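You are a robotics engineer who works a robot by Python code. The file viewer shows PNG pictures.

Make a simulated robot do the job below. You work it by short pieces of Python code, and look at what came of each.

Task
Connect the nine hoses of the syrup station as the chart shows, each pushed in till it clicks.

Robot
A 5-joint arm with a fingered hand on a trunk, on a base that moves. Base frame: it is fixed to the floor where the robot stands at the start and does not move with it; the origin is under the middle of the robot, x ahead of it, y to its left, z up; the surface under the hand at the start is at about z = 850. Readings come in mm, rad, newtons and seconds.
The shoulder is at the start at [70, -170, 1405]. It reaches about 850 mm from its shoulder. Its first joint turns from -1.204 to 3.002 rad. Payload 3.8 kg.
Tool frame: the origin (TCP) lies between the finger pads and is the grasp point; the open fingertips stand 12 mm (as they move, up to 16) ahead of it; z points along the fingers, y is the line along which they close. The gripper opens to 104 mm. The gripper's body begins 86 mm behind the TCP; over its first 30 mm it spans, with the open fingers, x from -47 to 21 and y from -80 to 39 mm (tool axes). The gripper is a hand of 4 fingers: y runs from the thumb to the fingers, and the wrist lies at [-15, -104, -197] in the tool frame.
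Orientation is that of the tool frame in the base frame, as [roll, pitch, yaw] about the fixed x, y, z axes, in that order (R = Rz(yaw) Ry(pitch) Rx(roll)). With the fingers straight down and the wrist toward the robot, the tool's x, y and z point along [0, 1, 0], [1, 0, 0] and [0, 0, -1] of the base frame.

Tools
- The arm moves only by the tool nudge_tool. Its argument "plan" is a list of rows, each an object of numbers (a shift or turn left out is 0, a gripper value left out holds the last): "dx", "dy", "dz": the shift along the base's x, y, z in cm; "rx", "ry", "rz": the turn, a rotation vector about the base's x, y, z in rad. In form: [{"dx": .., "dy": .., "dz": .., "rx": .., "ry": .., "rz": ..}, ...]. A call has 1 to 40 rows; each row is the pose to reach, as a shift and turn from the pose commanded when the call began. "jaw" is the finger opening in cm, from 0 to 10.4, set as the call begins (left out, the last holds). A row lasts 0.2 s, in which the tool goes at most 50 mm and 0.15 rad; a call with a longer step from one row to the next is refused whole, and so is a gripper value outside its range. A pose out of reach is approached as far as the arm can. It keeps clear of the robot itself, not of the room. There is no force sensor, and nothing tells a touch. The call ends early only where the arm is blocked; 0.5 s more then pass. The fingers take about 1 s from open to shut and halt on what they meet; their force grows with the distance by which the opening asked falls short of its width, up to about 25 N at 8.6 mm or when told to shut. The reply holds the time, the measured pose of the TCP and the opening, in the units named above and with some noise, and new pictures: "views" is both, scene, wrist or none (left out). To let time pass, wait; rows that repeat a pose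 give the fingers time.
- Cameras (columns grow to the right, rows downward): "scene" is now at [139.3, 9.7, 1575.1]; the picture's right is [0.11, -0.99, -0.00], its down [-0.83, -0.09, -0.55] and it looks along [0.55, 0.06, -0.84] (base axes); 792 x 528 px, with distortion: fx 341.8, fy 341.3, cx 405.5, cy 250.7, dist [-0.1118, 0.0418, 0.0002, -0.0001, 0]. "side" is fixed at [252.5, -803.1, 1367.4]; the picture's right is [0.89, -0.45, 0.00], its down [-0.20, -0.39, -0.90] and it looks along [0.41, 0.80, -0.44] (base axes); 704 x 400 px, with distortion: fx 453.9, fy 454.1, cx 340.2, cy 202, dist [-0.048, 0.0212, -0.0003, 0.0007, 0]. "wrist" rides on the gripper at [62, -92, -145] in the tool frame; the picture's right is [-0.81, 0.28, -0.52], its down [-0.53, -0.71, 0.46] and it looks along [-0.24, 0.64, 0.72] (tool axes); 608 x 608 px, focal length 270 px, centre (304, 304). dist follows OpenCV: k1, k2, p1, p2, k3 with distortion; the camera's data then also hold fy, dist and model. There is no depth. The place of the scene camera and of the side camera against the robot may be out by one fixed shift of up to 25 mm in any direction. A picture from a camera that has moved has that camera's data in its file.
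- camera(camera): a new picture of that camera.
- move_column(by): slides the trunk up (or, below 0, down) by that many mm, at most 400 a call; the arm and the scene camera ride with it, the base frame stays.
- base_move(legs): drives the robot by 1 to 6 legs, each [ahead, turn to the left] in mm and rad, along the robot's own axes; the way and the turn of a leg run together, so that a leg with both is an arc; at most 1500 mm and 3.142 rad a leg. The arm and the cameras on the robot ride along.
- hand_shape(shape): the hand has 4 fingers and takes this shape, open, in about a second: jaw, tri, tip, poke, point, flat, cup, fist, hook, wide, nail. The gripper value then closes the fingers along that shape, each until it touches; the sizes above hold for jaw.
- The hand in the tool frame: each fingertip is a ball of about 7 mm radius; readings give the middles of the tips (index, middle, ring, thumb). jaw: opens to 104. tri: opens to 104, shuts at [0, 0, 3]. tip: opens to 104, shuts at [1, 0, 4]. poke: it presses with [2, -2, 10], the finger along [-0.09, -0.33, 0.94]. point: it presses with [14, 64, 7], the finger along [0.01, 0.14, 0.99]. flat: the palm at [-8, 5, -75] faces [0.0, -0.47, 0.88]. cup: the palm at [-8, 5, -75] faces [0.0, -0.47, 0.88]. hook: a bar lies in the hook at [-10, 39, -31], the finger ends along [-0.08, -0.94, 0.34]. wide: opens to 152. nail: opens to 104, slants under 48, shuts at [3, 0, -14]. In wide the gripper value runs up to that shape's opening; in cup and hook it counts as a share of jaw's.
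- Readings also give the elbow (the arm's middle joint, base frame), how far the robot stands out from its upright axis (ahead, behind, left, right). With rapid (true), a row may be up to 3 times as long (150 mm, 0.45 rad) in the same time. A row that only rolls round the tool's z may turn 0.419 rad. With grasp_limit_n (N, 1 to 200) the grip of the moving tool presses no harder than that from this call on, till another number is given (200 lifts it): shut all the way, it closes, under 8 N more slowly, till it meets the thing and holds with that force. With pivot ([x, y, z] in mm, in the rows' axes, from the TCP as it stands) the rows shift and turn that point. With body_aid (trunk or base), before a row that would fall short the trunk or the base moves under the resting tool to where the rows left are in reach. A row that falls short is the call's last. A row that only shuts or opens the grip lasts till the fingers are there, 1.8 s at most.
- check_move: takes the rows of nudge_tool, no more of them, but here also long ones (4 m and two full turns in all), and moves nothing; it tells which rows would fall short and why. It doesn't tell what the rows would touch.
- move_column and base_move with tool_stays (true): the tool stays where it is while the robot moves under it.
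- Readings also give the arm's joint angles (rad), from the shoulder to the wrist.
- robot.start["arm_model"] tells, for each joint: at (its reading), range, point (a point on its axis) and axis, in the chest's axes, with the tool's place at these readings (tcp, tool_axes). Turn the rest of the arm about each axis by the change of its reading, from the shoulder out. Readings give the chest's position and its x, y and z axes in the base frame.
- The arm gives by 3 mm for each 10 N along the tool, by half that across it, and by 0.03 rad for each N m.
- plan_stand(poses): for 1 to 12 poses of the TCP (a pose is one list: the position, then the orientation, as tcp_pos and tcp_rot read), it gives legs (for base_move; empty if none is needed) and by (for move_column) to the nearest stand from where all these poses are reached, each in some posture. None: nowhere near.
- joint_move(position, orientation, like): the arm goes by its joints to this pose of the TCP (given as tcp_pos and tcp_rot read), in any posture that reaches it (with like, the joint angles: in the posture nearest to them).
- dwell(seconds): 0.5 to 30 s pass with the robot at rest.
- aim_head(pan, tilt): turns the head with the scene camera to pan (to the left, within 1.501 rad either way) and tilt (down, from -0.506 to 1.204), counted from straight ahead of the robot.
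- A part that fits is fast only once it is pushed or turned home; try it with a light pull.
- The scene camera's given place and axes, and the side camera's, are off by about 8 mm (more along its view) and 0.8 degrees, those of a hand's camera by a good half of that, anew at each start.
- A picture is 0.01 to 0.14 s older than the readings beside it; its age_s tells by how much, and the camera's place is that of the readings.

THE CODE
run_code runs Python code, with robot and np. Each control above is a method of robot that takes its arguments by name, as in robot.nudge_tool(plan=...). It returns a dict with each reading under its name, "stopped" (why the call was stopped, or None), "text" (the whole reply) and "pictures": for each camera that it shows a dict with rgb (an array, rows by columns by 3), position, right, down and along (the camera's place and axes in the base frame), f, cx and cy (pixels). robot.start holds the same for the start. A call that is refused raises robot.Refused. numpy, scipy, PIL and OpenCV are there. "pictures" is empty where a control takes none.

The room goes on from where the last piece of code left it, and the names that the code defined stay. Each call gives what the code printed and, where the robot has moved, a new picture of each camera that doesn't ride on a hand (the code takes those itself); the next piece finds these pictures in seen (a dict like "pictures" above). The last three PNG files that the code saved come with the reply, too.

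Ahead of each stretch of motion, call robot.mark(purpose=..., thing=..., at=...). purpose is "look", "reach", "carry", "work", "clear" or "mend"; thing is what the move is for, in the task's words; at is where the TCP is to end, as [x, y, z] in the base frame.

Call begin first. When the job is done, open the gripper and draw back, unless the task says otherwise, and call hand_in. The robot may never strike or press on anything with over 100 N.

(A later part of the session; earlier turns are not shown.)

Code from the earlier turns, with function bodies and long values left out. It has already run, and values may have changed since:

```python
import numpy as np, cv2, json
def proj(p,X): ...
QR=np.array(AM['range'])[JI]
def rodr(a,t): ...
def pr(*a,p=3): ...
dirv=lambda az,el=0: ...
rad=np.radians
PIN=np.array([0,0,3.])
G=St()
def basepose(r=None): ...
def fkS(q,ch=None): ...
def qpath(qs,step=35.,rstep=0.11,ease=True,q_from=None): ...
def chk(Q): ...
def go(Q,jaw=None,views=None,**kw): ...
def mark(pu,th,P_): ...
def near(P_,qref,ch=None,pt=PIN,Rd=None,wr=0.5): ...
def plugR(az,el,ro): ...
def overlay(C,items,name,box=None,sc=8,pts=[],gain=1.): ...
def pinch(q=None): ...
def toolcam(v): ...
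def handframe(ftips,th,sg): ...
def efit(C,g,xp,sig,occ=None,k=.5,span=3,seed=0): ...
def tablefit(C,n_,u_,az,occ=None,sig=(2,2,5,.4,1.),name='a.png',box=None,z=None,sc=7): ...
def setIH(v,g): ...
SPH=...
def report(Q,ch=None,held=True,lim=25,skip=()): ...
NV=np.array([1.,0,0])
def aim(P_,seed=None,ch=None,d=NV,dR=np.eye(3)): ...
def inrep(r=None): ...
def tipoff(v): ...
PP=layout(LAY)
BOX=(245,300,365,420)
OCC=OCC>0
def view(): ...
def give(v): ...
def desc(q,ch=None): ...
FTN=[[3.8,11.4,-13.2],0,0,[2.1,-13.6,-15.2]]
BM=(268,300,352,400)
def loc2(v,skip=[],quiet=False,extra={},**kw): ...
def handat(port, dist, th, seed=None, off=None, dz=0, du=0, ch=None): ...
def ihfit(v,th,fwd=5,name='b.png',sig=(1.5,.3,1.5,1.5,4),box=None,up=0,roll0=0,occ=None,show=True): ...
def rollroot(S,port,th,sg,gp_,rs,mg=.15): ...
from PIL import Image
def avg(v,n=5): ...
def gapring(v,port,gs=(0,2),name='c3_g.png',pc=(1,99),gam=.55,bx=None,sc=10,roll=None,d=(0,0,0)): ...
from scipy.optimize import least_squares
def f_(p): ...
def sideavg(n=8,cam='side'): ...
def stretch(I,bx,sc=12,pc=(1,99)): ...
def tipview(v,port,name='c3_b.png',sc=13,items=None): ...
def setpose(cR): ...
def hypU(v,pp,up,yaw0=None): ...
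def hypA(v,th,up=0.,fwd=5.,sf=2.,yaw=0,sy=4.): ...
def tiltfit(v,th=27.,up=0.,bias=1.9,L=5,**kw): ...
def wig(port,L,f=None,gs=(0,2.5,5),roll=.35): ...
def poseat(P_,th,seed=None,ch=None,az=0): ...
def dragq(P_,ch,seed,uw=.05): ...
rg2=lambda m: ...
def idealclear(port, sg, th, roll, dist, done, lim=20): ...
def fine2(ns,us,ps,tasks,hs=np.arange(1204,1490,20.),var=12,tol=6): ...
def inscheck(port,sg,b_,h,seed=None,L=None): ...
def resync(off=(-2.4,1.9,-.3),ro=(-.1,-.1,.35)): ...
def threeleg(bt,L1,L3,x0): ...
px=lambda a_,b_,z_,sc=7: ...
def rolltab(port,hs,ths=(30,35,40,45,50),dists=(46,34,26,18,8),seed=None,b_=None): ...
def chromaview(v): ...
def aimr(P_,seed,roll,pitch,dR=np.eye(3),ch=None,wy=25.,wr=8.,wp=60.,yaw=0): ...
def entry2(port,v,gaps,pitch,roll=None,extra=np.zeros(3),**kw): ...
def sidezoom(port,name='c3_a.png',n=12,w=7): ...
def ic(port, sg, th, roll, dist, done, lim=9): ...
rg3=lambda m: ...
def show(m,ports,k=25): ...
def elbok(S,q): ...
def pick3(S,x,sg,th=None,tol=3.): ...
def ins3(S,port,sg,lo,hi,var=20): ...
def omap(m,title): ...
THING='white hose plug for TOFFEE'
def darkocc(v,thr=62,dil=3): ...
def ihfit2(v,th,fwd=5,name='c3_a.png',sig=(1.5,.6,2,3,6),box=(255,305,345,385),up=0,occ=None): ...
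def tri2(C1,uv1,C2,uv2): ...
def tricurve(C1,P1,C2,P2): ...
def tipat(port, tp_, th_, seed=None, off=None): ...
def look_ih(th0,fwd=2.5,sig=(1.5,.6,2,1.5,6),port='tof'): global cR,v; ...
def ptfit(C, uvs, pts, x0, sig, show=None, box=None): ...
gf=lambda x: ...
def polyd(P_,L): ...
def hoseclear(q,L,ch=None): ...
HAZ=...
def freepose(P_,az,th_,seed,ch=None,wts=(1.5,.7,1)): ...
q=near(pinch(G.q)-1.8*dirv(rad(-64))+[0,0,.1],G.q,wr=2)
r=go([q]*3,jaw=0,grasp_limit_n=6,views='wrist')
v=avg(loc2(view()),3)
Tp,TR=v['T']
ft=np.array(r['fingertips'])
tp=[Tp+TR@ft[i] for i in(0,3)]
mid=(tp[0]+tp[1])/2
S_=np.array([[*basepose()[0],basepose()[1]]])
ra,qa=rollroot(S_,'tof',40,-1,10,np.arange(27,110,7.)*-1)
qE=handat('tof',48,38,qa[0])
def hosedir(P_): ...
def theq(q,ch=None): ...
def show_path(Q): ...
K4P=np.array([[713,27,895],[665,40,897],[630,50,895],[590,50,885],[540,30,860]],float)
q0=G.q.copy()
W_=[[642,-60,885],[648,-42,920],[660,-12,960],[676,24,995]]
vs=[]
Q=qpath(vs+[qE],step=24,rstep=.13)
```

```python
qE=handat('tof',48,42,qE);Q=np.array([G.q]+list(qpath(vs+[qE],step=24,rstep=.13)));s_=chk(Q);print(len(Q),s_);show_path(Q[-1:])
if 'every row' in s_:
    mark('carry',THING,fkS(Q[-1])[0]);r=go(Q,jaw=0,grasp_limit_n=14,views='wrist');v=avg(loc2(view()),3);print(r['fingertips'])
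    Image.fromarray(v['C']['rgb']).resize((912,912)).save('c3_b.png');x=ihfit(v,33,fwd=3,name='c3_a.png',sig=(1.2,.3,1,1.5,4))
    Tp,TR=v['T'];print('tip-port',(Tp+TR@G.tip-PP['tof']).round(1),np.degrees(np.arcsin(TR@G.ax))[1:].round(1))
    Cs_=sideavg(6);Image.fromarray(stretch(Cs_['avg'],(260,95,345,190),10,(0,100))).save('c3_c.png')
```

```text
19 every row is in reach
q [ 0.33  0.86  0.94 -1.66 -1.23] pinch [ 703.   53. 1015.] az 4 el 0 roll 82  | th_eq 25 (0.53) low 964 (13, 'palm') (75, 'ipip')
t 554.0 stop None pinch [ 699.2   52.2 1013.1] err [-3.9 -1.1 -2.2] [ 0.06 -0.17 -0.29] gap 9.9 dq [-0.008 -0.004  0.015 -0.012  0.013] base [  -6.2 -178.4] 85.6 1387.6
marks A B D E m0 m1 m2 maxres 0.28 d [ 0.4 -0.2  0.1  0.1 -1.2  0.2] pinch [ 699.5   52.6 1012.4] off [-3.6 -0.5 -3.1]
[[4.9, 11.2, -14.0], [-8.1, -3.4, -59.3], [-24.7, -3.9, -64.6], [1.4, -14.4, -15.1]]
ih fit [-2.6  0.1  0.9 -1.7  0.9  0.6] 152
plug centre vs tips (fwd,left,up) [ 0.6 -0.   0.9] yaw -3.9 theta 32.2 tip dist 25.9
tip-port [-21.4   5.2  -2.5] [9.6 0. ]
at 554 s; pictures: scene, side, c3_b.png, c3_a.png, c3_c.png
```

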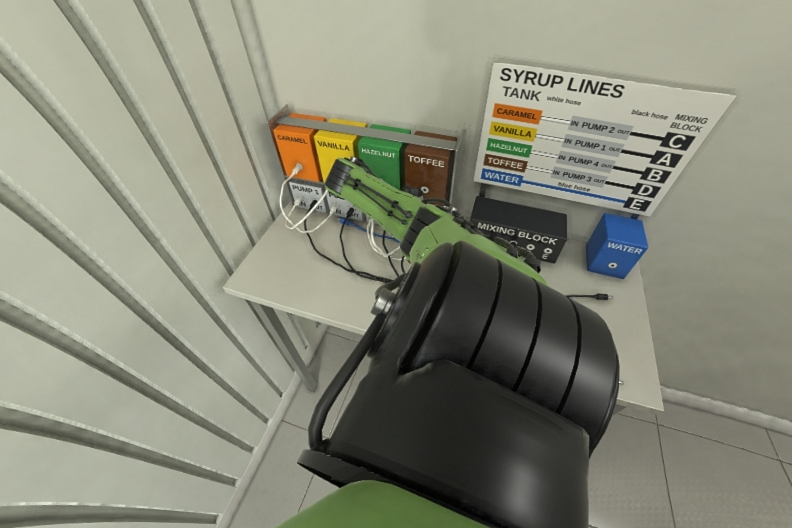

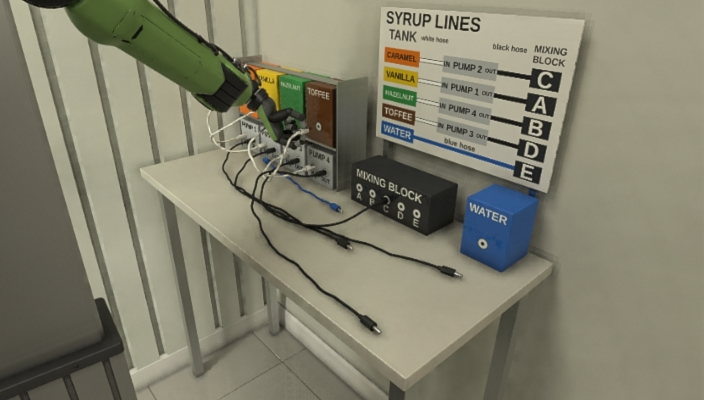

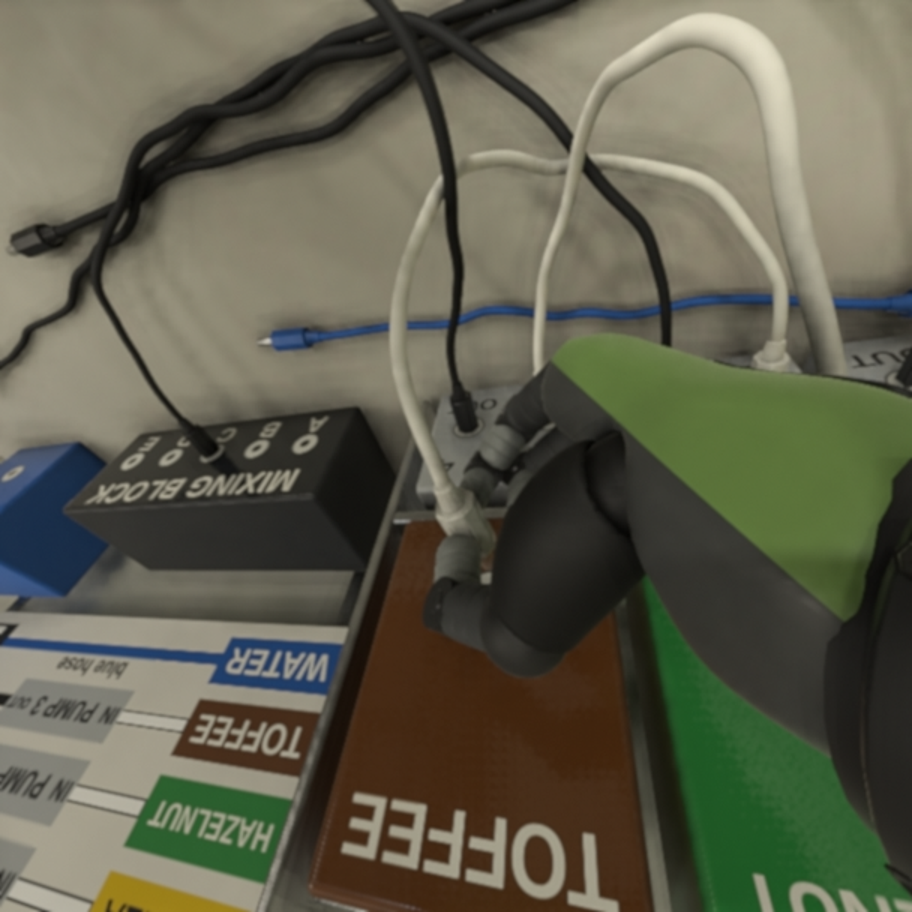

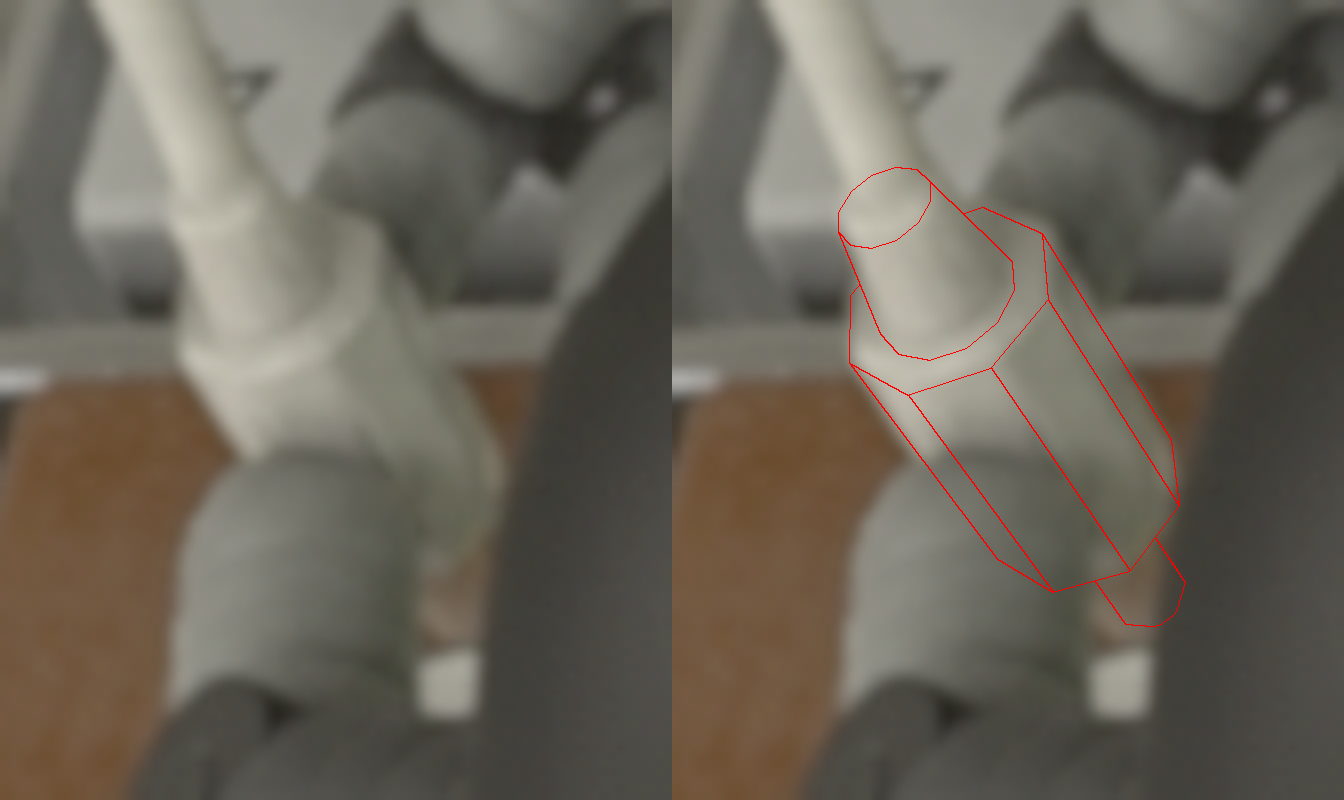

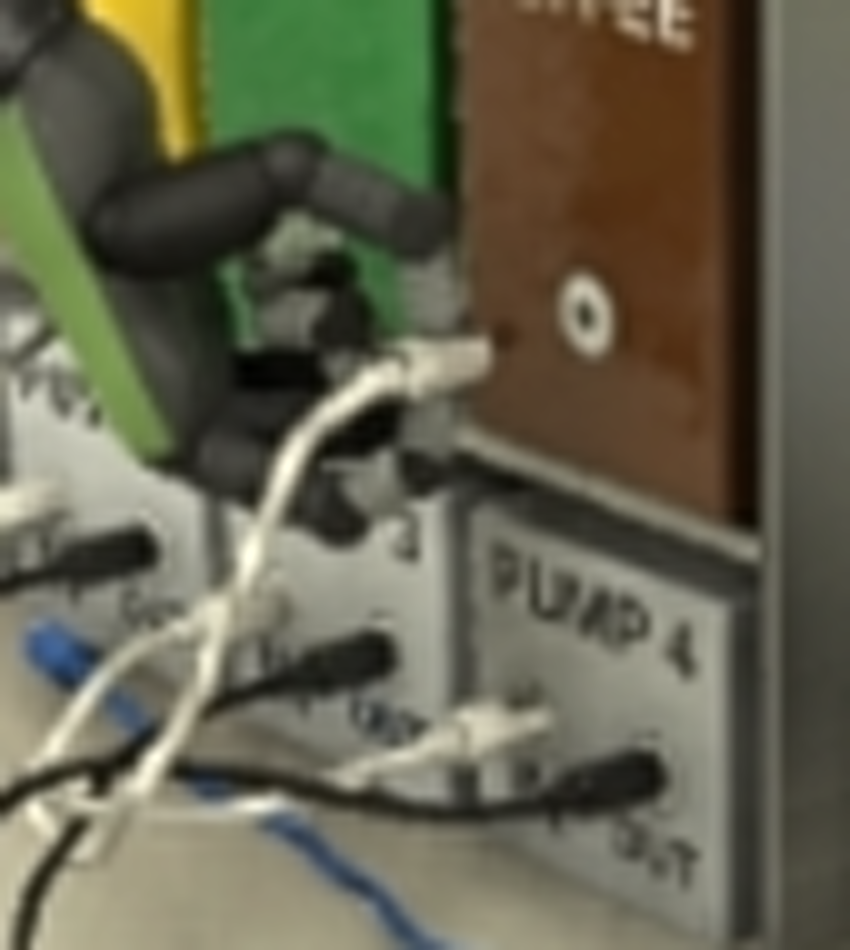

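```python
q=G.q;Q=[]
for g_ in (13,6.5):
    q,ro,e=aim(PP['tof']-[g_,0,0]-tipoff(v),q,d=np.array([1,0,0.]),dR=v['dR']);Q.append(q);print(desc(q),round(e,2))
Q=qpath(Q,step=9,rstep=.07);s_=chk(Q);print(len(Q),s_);report(Q,lim=12);print(hoseclear(Q[-1],HAZ))
def sidefit(port,name='c3_c.png',n=12,w=(16,6,8,8),sc=36):
    global Cs_
    Cs_=sideavg(n);Tp,TR=v['T'];u0=proj(Cs_,[PP[port]])[0].round().astype(int);bx=(u0[0]-w[0],u0[1]-w[2],u0[0]+w[1],u0[1]+w[3]);C_=dict(Cs_);w_=Cs_['avg'][bx[1]:bx[3],bx[0]:bx[2]];C_['rgb']=(np.clip((Cs_['avg']-w_.min())/np.ptp(w_),0,1)*255).astype(np.uint8)
    im=overlay(C_,[(Tp+TR@G.c,TR@G.Rp)],None,box=bx,sc=sc).copy();t=np.linspace(0,2*np.pi,50);w2=im.shape[1]//2
    for R2 in (3.8,10.8):
        for a_ in (proj(Cs_,PP[port]+np.c_[0*t,R2*np.cos(t),R2*np.sin(t)])-[bx[0],bx[1]]+.5)*sc+[w2,0]: cv2.circle(im,tuple(a_.round().astype(int).tolist()),2,(0,255,255),-1)
    Image.fromarray(im).save(name)
if 'every row' in s_:
    mark('carry',THING,fkS(Q[-1])[0]);r=go(Q,views='wrist');v=avg(loc2(view()),4);print(r['fingertips'])
    x=ihfit(v,31,fwd=1.5,name='c3_a.png',sig=(1.5,.3,1,2,4))
    Tp,TR=v['T'];print('tip-port',(Tp+TR@G.tip-PP['tof']).round(1),np.degrees(np.arcsin(TR@G.ax))[1:].round(1));sidefit('tof')
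```

```text
q [ 0.48  0.86  0.74 -1.63 -1.16] pinch [ 711.   53. 1018.] az 0 el 0 roll 77 cam [ 583.  113. 1130.] wrist [ 626.  191. 1152.] elbow [ 435.  -13. 1206.] 0.0
q [ 0.51  0.87  0.7  -1.59 -1.17] pinch [ 717.   53. 1018.] az 0 el 0 roll 76 cam [ 589.  112. 1131.] wrist [ 633.  189. 1154.] elbow [ 436.  -10. 1210.] 0.0
6 every row is in reach
clear rack/ntip:2@5 rack/rpip:7@5 rack/rdip:10@5 | margin 0.34
(17, 'palm')
t 555.9 stop None pinch [ 713.2   54.  1014. ] err [-4.3  1.1 -3.8] [-0.06 -0.05 -0.26] gap 9.3 dq [-0.007 -0.004  0.013 -0.013  0.01 ] base [  -6.2 -178.4] 85.6 1387.6
marks A B D E m0 m2 maxres 0.21 d [ 0.7 -0.5  1.3 -1.  -1.1 -0.5] pinch [ 713.8   53.2 1014.8] off [-3.6  0.5 -3. ]
[[2.9, 11.4, -13.3], [-8.1, -3.4, -59.3], [-24.7, -3.9, -64.6], [0.2, -14.2, -14.7]]
ih fit [-1.9  0.1 -1.2 -0.9 -5.   0.1] 185
plug centre vs tips (fwd,left,up) [-1.  -0.  -1.6] yaw -2.2 theta 36.1 tip dist 25.8
tip-port [-6.7 -2.9 -0.5] [-3.9 -0.5]
at 556 s; pictures: scene, side, c3_a.png, c3_c.png
```

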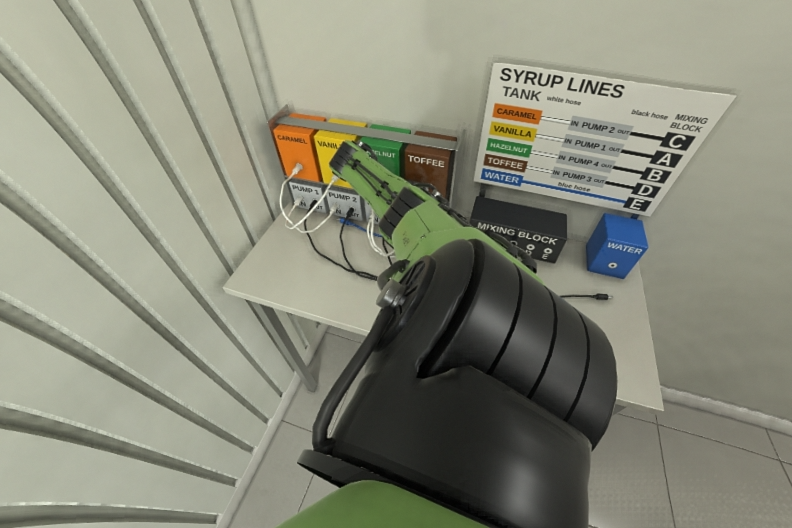

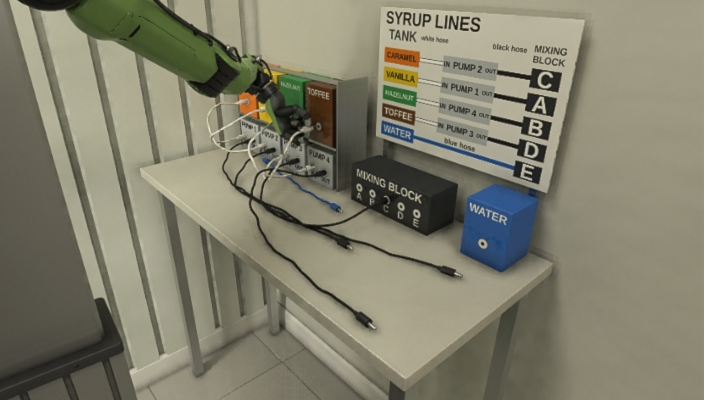

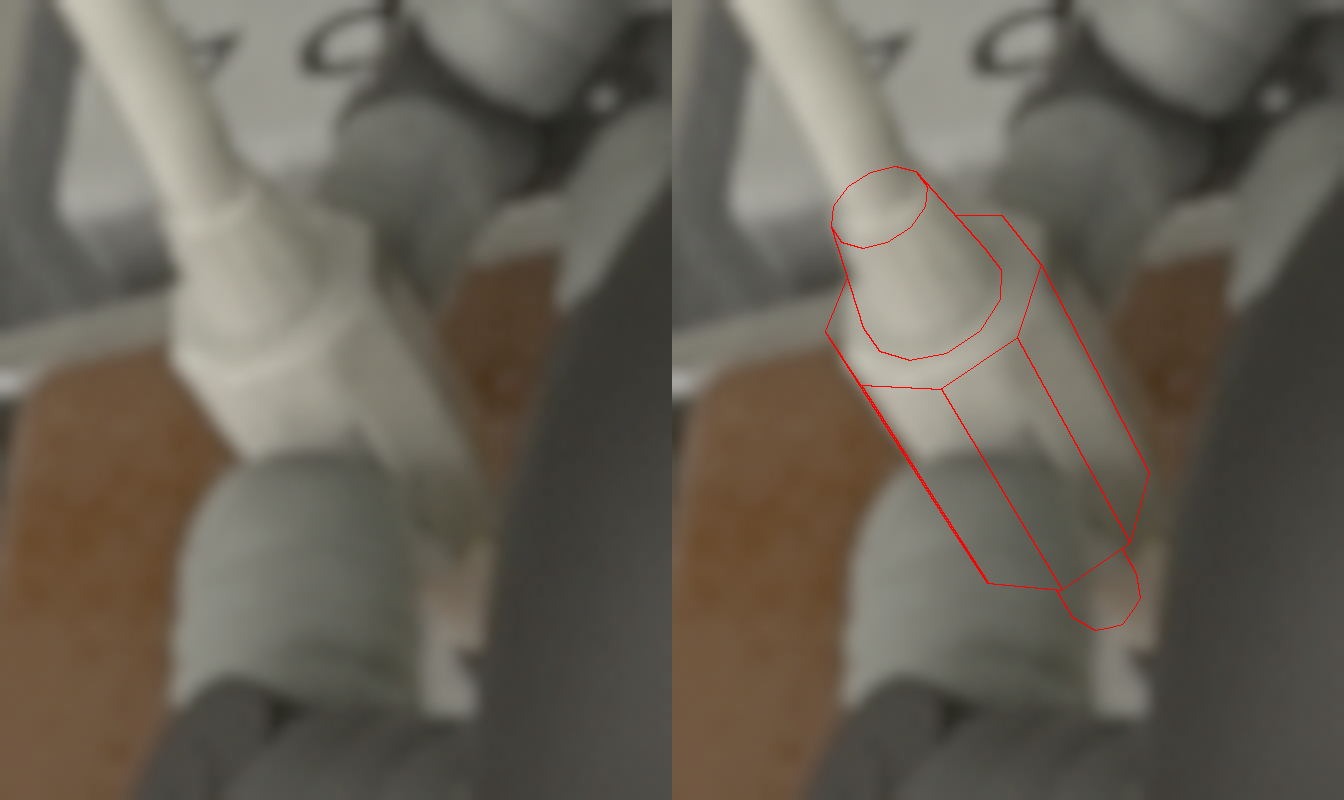

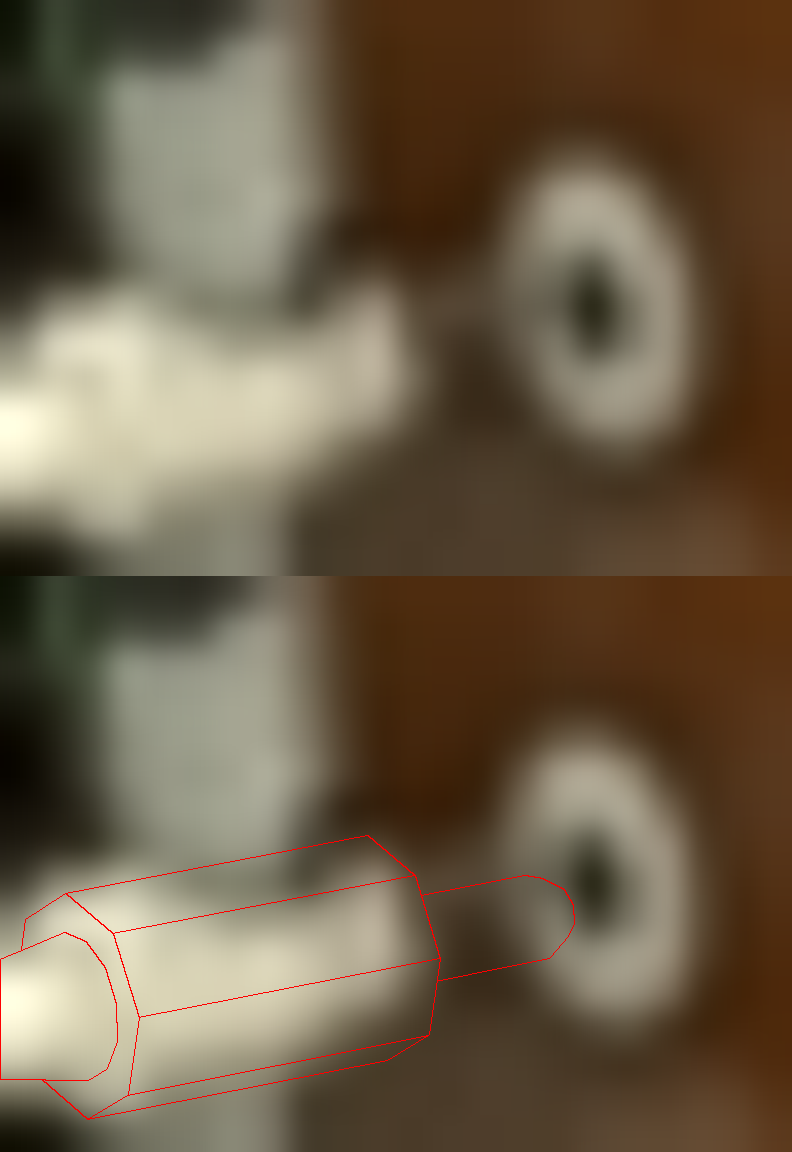

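```python
def ihfit3(v,th,fwd=1.5,roll=.6,dr=.12,sig=(1.5,.3,1,2,3),name='c3_a.png',box=None,occ=None,yaw=0):
    C=toolcam(v);ft=np.array(v['r']['fingertips']);f2=[ft[0]*.5+np.array(FTN[0])*.5,0,0,ft[3]*.5+np.array(FTN[3])*.5];m_,F=handframe(f2,rad(th),G.sg)
    def g(x):
        R=F@plugR(rad(yaw+x[3]),rad(x[4]),0);return m_+R@np.array([fwd+x[0],-.3*(G.sg<0)+x[1],x[2]]),R@rodr(NV,roll+dr*(x[5]/(np.pi/8)-1))
    x,sc_=efit(C,g,np.zeros(6),list(sig)+[1],OCC if occ is None else occ,k=1.,span=3.5);setpose(g(x));pr('ih fit',x,round(sc_),p=1);inrep(v['r'])
    if name: overlay(C,[g(x)],name,box=box or (BM if G.sg<0 else BOX),sc=8,gain=1.6)
    return x
def tiprep(port):
    Tp,TR=v['T'];print('tip-port',(Tp+TR@G.tip-PP[port]).round(1),'yaw,el',np.degrees(np.arcsin(TR@G.ax))[1:].round(1))
v=avg(v,8);x=ihfit3(v,32,fwd=1.5);tiprep('tof');sidefit('tof');tipview(v,'tof','c3_b.png',sc=12)
```

```text
ih fit [-3.3  0.  -0.1  0.5 -3.8  0.1] 163
plug centre vs tips (fwd,left,up) [-2.5 -0.  -0.4] yaw -0.8 theta 36.0 tip dist 25.8
tip-port [-8.1 -1.4 -1. ] yaw,el [-3.5 -1.9]
at 556 s; pictures: c3_a.png, c3_c.png, c3_b.png
```

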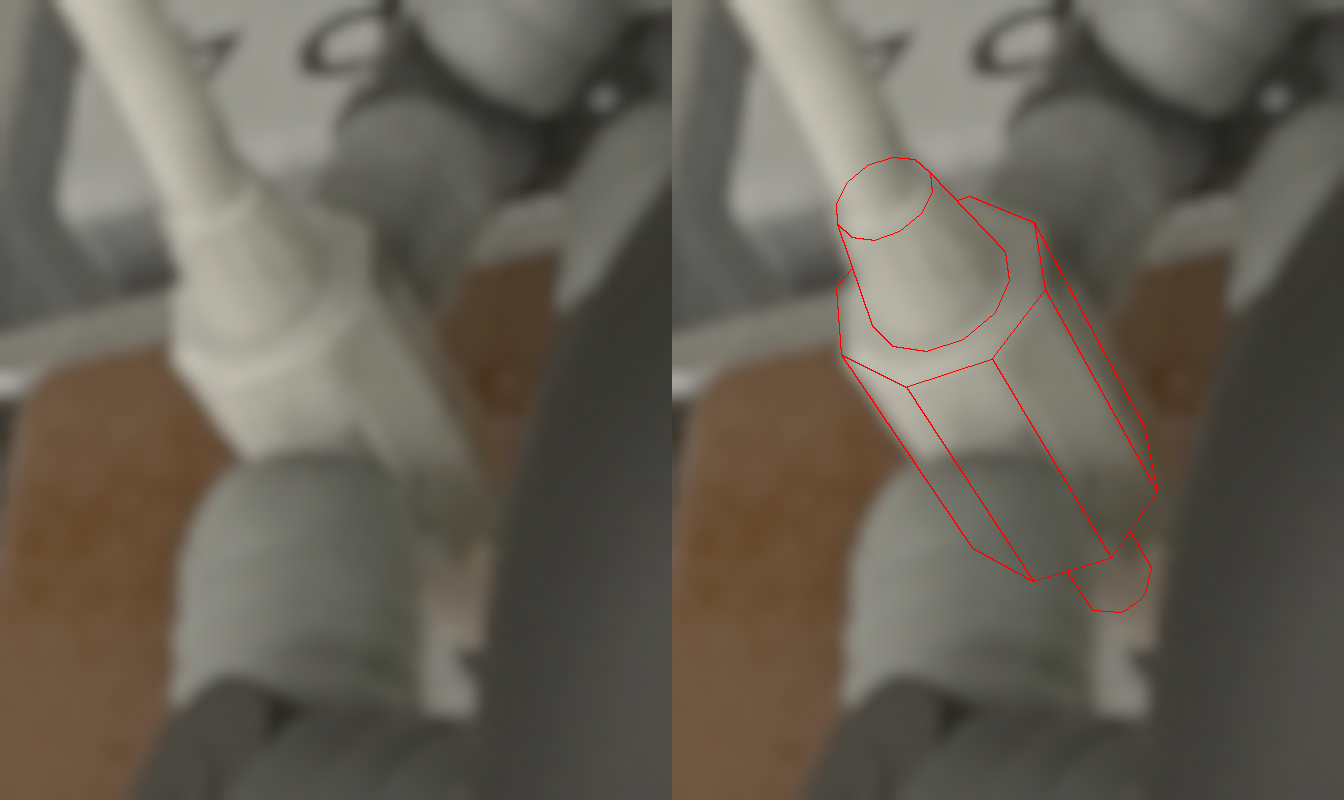

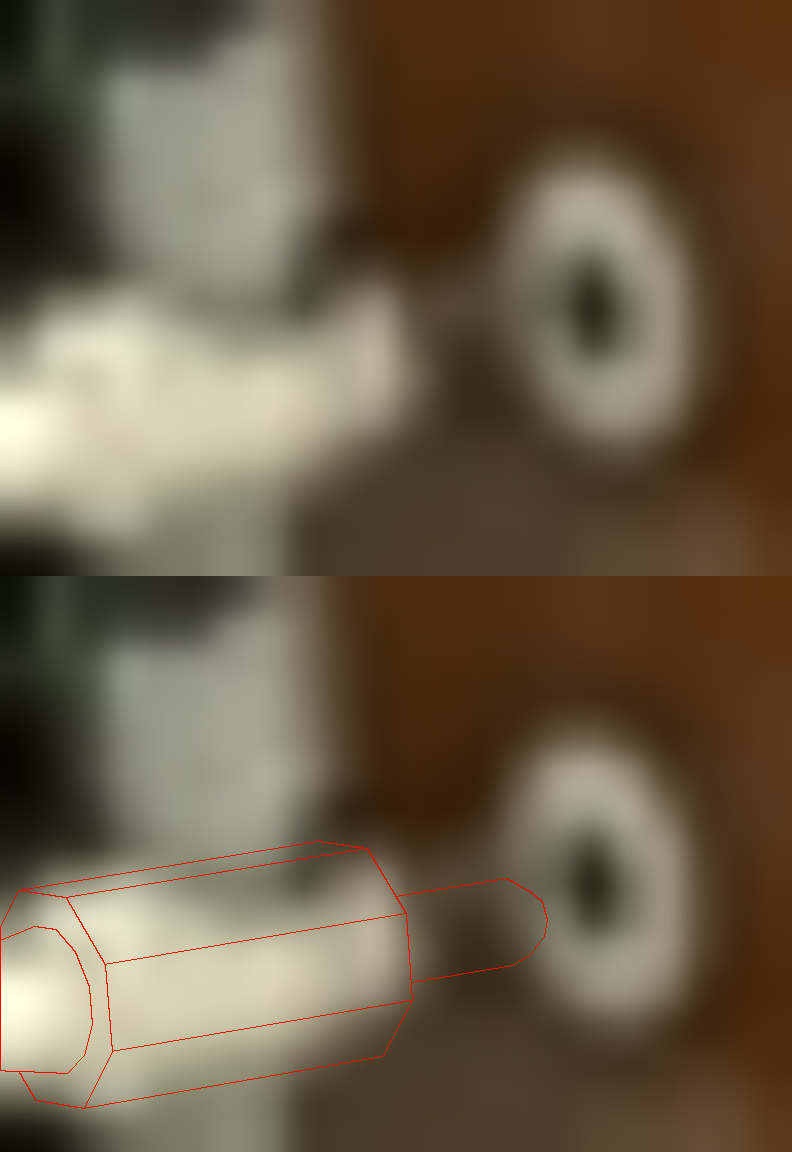

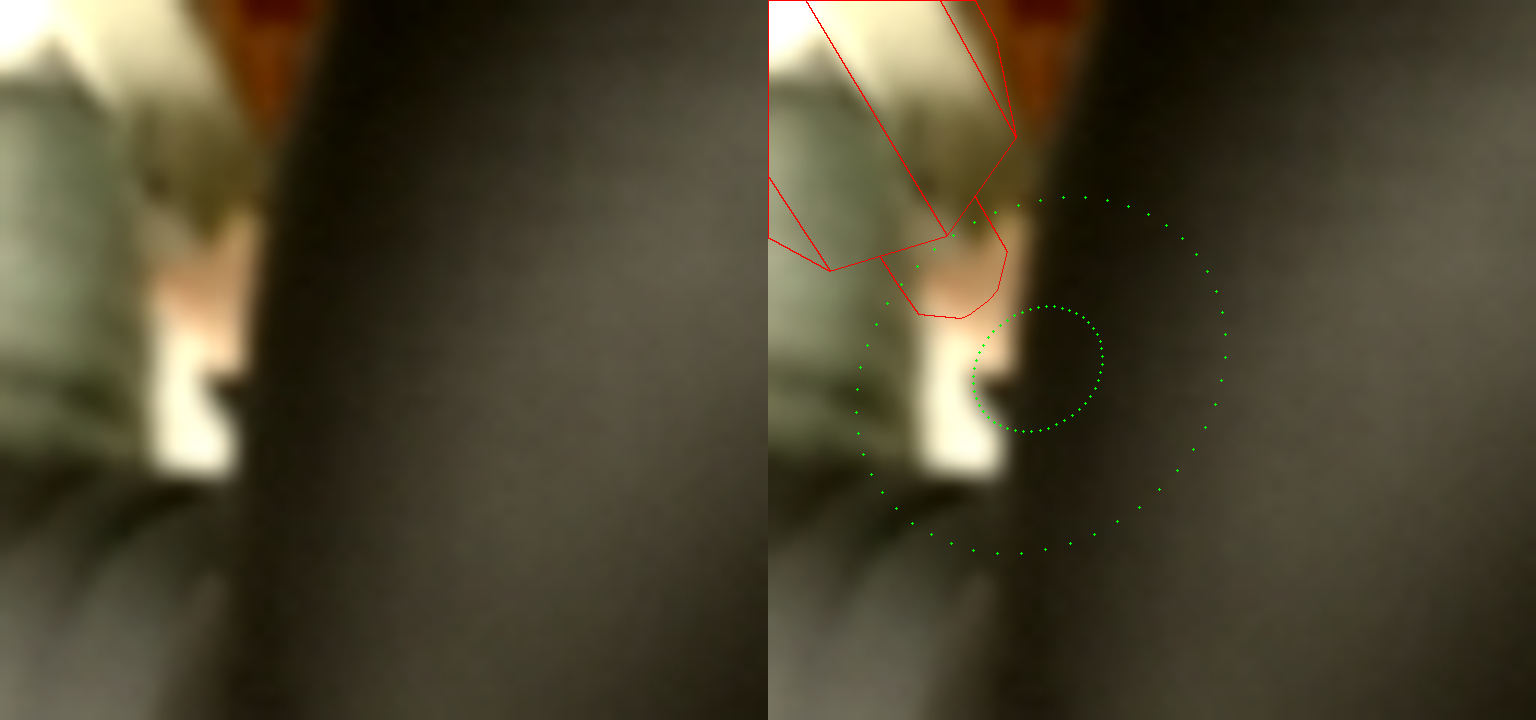

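```python
Tp,TR=v['T'];uvp=proj(v['C'],[PP['tof']])[0].round().astype(int);bxw=np.array([uvp[0]-22,uvp[1]-30]);u0=proj(Cs_,[PP['tof']])[0].round().astype(int);bxs=np.array([u0[0]-16,u0[1]-8])
tipw=bxw+np.array([243,320])/12-.5;rearw=proj(v['C'],[Tp+TR@(G.c-12.75*G.ax)])[0]+[.3,.3];frs=bxs+np.array([372,358])/36-.5;res_=bxs+np.array([75,418])/36-.5;nips=bxs+np.array([480,325])/36-.5
ft=np.array(G.r['fingertips']);mid=Tp+TR@((ft[0]+ft[3])/2)
def f(x):
    c_=x[:3];a_=dirv(rad(x[3]),rad(x[4]));ax_s=proj(Cs_,[c_,c_+28*a_]);e=ax_s[1]-ax_s[0];e/=np.linalg.norm(e);nrm=np.array([-e[1],e[0]])
    return np.r_[(proj(v['C'],[c_+28*a_])[0]-tipw)/.9,(proj(v['C'],[c_-12.75*a_])[0]-rearw)/.5,(proj(Cs_,[c_+12.75*a_])[0]-frs)/[.6,.3],(proj(Cs_,[c_-12.75*a_])[0]-res_)/[.8,.35],(nips-ax_s[0])@nrm/.35,(c_-mid)@TR[:,1]/.6]
so=least_squares(f,np.r_[PP['tof']-[34,0,0],0,0]);x=so.x;print(x.round(1),so.fun.round(1));setIH(v,(x[:3],plugR(rad(x[3]),rad(x[4]),np.arctan2((TR@G.Rp)[2,1],(TR@G.Rp)[1,1]))));inrep();tiprep('tof')
tipview(v,'tof','c3_b.png',sc=10);overlay(v['C'],[(Tp+TR@G.c,TR@G.Rp)],'c3_a.png',box=BM,sc=7,gain=1.6);sidefit('tof')
```

```text
[ 714.1   53.8 1015.1    0.2    1.8] [-0.3 -0.4  0.1  0.4 -0.7 -0.3 -0.1  1.2  0.3 -0. ]
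plug centre vs tips (fwd,left,up) [-1.   0.   0.1] yaw -3.9 theta 31.6 tip dist 25.8
tip-port [-6.6  0.8  0.8] yaw,el [0.2 1.8]
at 556 s; pictures: c3_b.png, c3_a.png, c3_c.png
```

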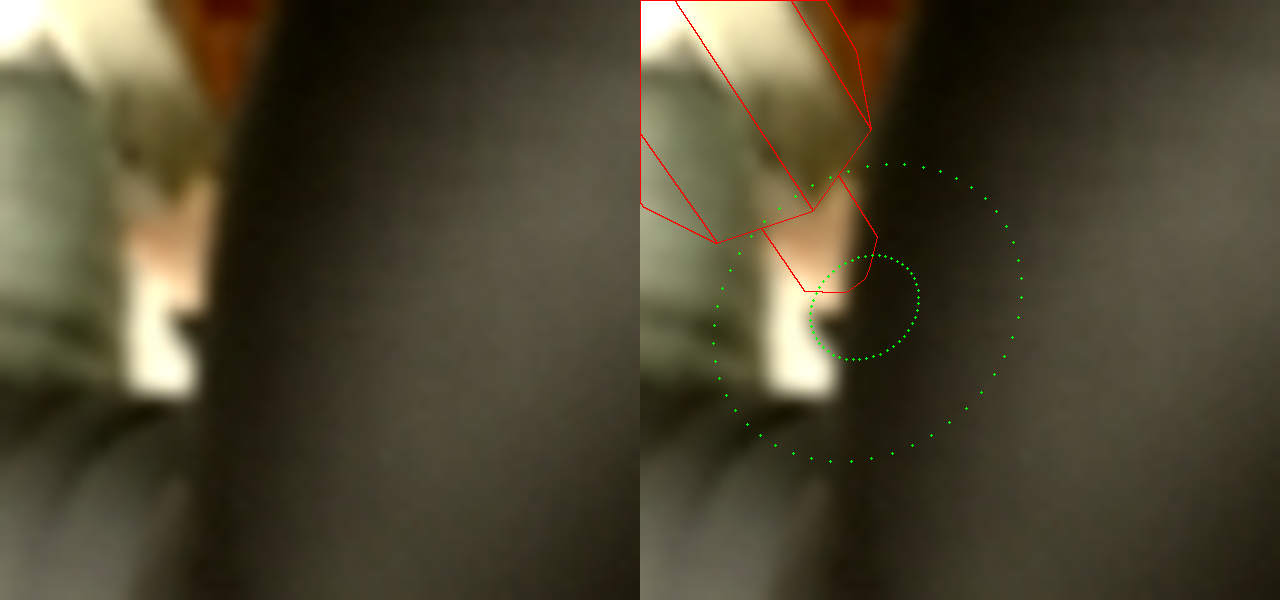

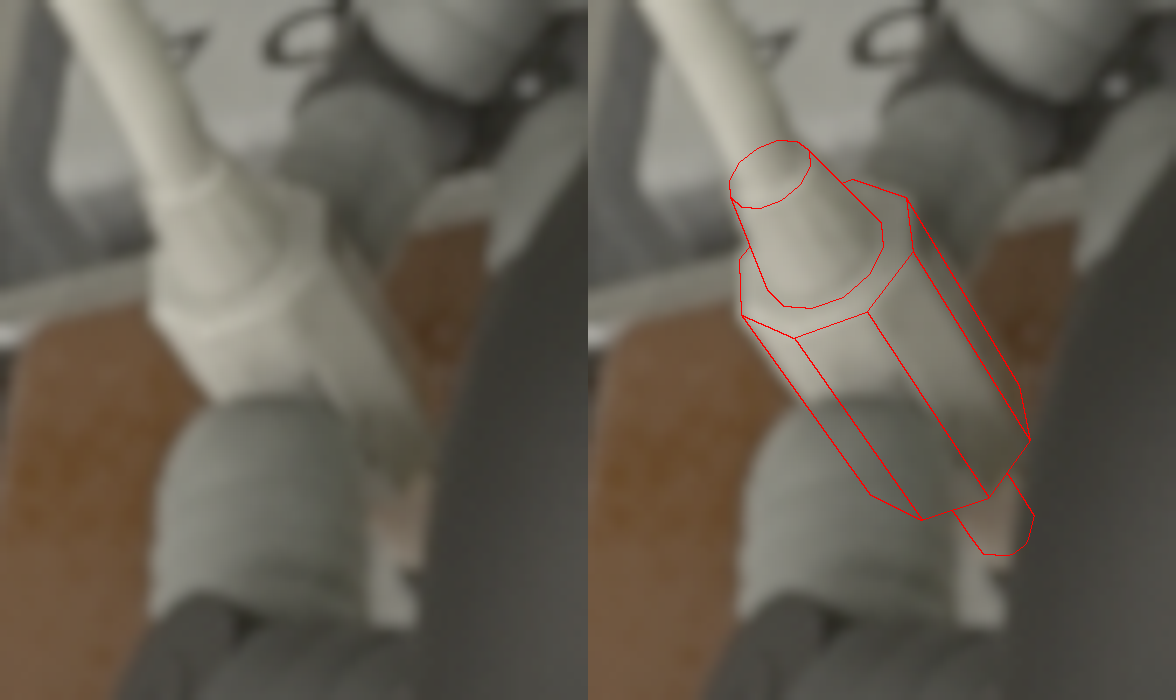

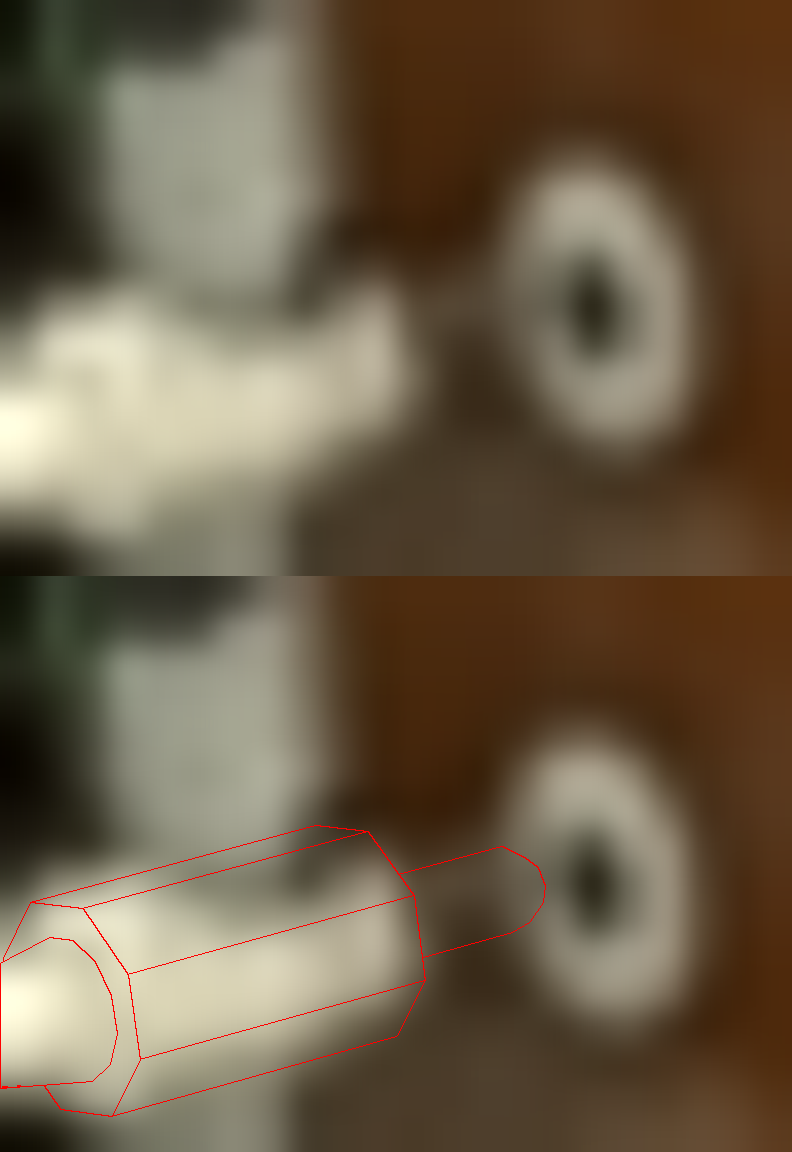

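```python
setIH(v,(np.array([713.7,53.2,1015.0]),plugR(rad(-1.2),rad(.5),np.arctan2((TR@G.Rp)[2,1],(TR@G.Rp)[1,1]))));tiprep('tof');inrep()
q=G.q;Q=[];a0=v['T'][1]@G.ax
for g_ in (4,1.2,-1.3,-4.2):
    q,ro,e=aim(PP['tof']-[g_,0,0]-tipoff(v),q,d=np.array([1,0,0.01]),dR=v['dR']);Q.append(q);print(desc(q),round(e,2))
Q=np.array(Q);s_=chk(Q);print(s_);report(Q,lim=6)
if 'every row' in s_:
    mark('work',THING,fkS(Q[-1])[0]);r=go(Q,views='wrist');v=avg(loc2(view()),4);print(r['fingertips'],give(v)[0].round(1).tolist())
    tiprep('tof');Tp,TR=v['T'];overlay(v['C'],[(Tp+TR@G.c,TR@G.Rp)],'c3_a.png',box=BM,sc=7,gain=1.6);sidefit('tof')
```

```text
tip-port [-7.  -0.6  0. ] yaw,el [-1.2  0.5]
plug centre vs tips (fwd,left,up) [-1.5  0.1 -0.6] yaw -2.9 theta 33.2 tip dist 25.8
q [ 0.5   0.87  0.7  -1.58 -1.18] pinch [ 720.   53. 1018.] az 0 el 0 roll 76 cam [ 591.  109. 1130.] wrist [ 633.  188. 1153.] elbow [ 437.  -11. 1210.] 0.0
q [ 0.51  0.87  0.69 -1.57 -1.18] pinch [ 723.   53. 1018.] az 0 el 0 roll 76 cam [ 594.  109. 1131.] wrist [ 636.  187. 1154.] elbow [ 437.  -10. 1212.] 0.0
q [ 0.52  0.87  0.67 -1.55 -1.19] pinch [ 726.   53. 1018.] az 0 el 0 roll 76 cam [ 596.  108. 1131.] wrist [ 638.  186. 1155.] elbow [ 438.   -9. 1213.] 0.0
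q [ 0.53  0.88  0.65 -1.54 -1.19] pinch [ 729.   53. 1018.] az 0 el 0 roll 75 cam [ 599.  107. 1131.] wrist [ 641.  185. 1156.] elbow [ 439.   -7. 1215.] 0.0
every row is in reach
clear rack/ntip:-9@3 rack/rpip:-3@3 rack/rdip:-1@3 | margin 0.43
t 557.1 stop None pinch [ 725.    52.6 1015.2] err [-3.7 -0.2 -2.4] [-0.31 -0.24 -0.31] gap 9.3 dq [-0.016 -0.006  0.024 -0.017  0.015] base [  -6.2 -178.4] 85.6 1387.6
marks A B D E m0 m2 maxres 0.32 d [ 0.5 -0.1  0.3 -0.4 -1.   0. ] pinch [ 724.5   53.1 1014.2] off [-4.1  0.3 -3.6]
[[2.9, 11.4, -13.3], [-8.1, -3.4, -59.3], [-24.7, -3.9, -64.6], [0.2, -14.2, -14.7]] [[-3.7, -0.1, -2.5], [-4.8, 1.0, -1.8], [-5.4, 0.9, -5.2]]
tip-port [ 3.7 -0.1 -0.5] yaw,el [0.  0.8]
at 557 s; pictures: scene, side, c3_a.png, c3_c.png
```

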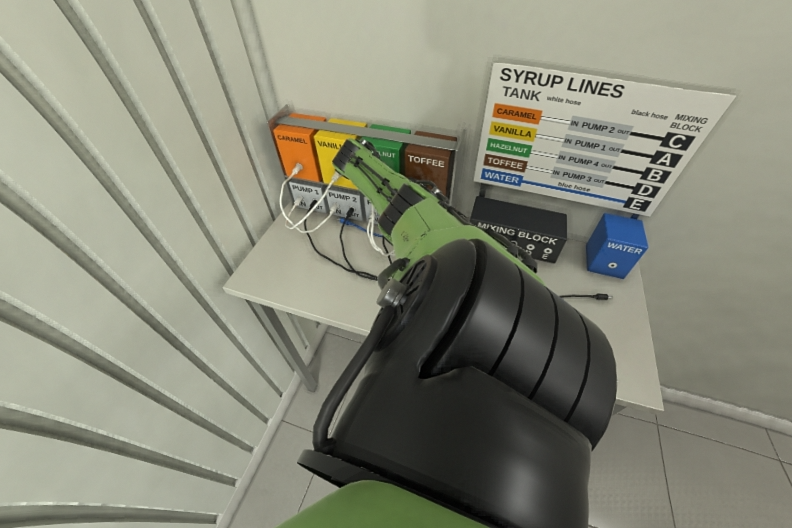

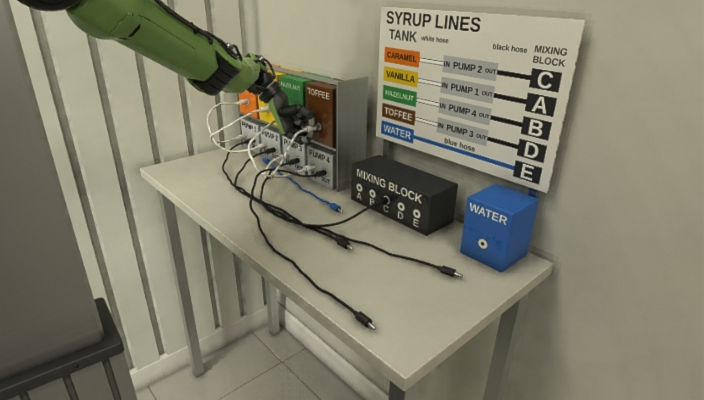

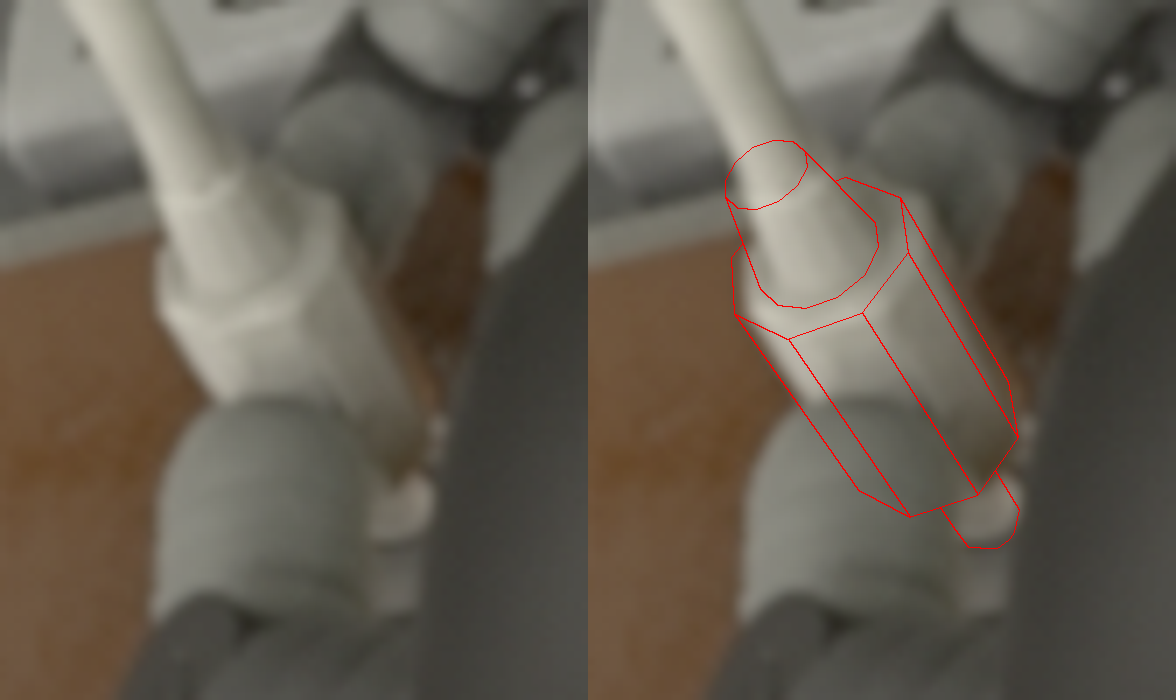

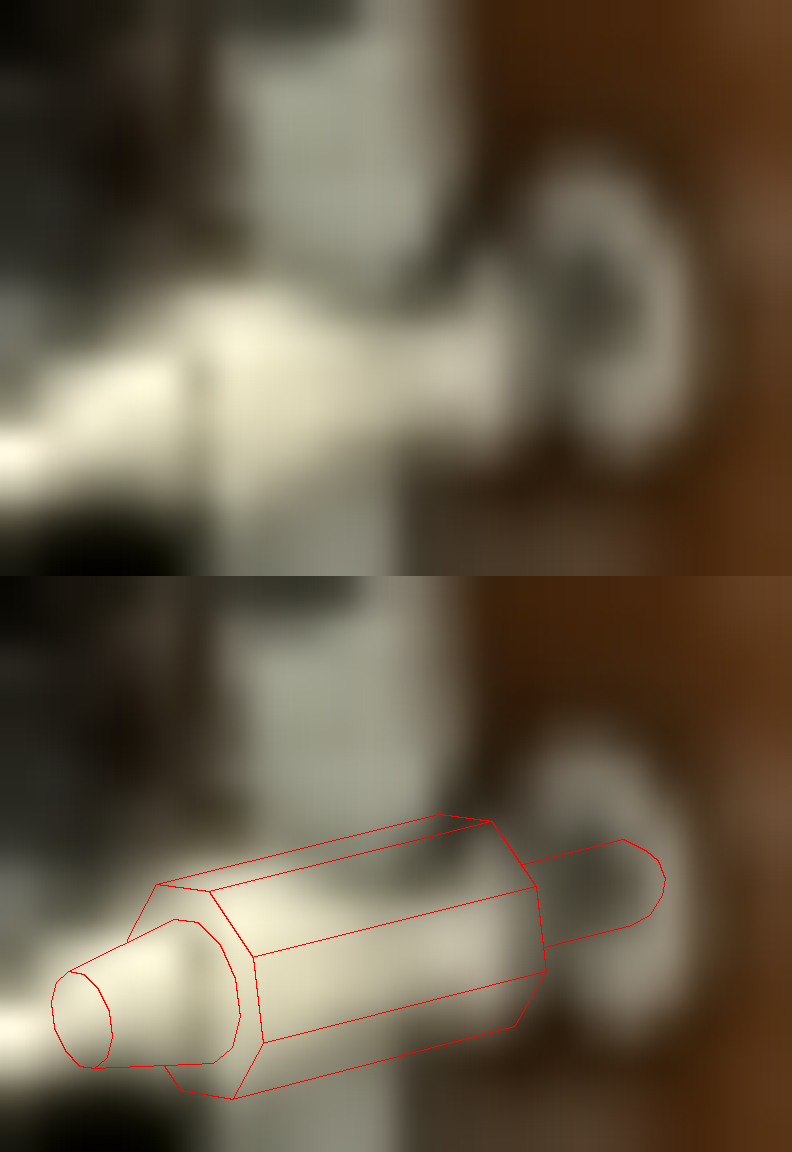

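```python
OFFp=np.array([-3.9,.3,-3.1]);Q=[];q=G.q
for dist,th_ in ((22.3,36),(19.8,41),(17.3,45.5),(15,49.5),(13,53)):
    q=handat('tof',dist,th_,q);Q.append(q);print(desc(q).split('az')[0],hoseclear(q,HAZ))
print(desc(G.q));Q=np.array(Q);s_=chk(Q);print(s_);report(Q,held=False,lim=5)
if 'every row' in s_:
    mark('work',THING,fkS(Q[-1])[0]);r=go(Q,jaw=0,grasp_limit_n=16,views='wrist');v=avg(loc2(view()),4);print(r['fingertips'],give(v)[0].round(1).tolist())
    gapring(v,'tof',(2,4,6),'c3_b.png',roll=0,sc=7,gam=.8);sidefit('tof')
```

```text
q [ 0.5   0.88  0.7  -1.54 -1.21] pinch [ 730.   53. 1019.]  (18, 'palm')
q [ 0.43  0.88  0.78 -1.54 -1.26] pinch [ 733.   53. 1019.]  (18, 'palm')
q [ 0.37  0.89  0.84 -1.53 -1.3 ] pinch [ 735.   53. 1019.]  (18, 'palm')
q [ 0.32  0.89  0.89 -1.52 -1.34] pinch [ 737.   53. 1019.]  (18, 'palm')
q [ 0.28  0.9   0.93 -1.51 -1.37] pinch [ 739.   53. 1019.]  (20, 'palm')
q [ 0.53  0.88  0.65 -1.54 -1.19] pinch [ 729.   53. 1018.] az 0 el 0 roll 75 cam [ 599.  107. 1131.] wrist [ 641.  185. 1156.] elbow [ 439.   -7. 1215.]
every row is in reach
clear rack/rpip:-3@0 rack/rdip:-1@0 rack/ttip:1@4 rack/tip2:2@4 rack/itip:3@4 | margin 0.47
t 558.7 stop None pinch [ 731.7   51.1 1016.5] err [-7.8 -1.8 -2. ] [ 0.19 -0.23 -0.13] gap 9.4 dq [-0.015 -0.003  0.023 -0.016  0.015] base [  -6.2 -178.4] 85.6 1387.6
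marks A B D E m0 m1 m2 m3 maxres 0.3 d [ 1.5  0.2  0.9 -0.3 -2.  -2.3] pinch [ 733.2   51.9 1016.4] off [-6.3 -1.  -2.1]
[[7.8, 11.1, -14.1], [-8.1, -3.4, -59.3], [-24.7, -3.9, -64.6], [1.7, -13.2, -15.3]] [[-7.8, -1.8, -2.0], [-4.9, -0.3, -1.4], [-7.9, -0.6, -3.9]]
at 559 s; pictures: scene, side, c3_b.png, c3_c.png
```

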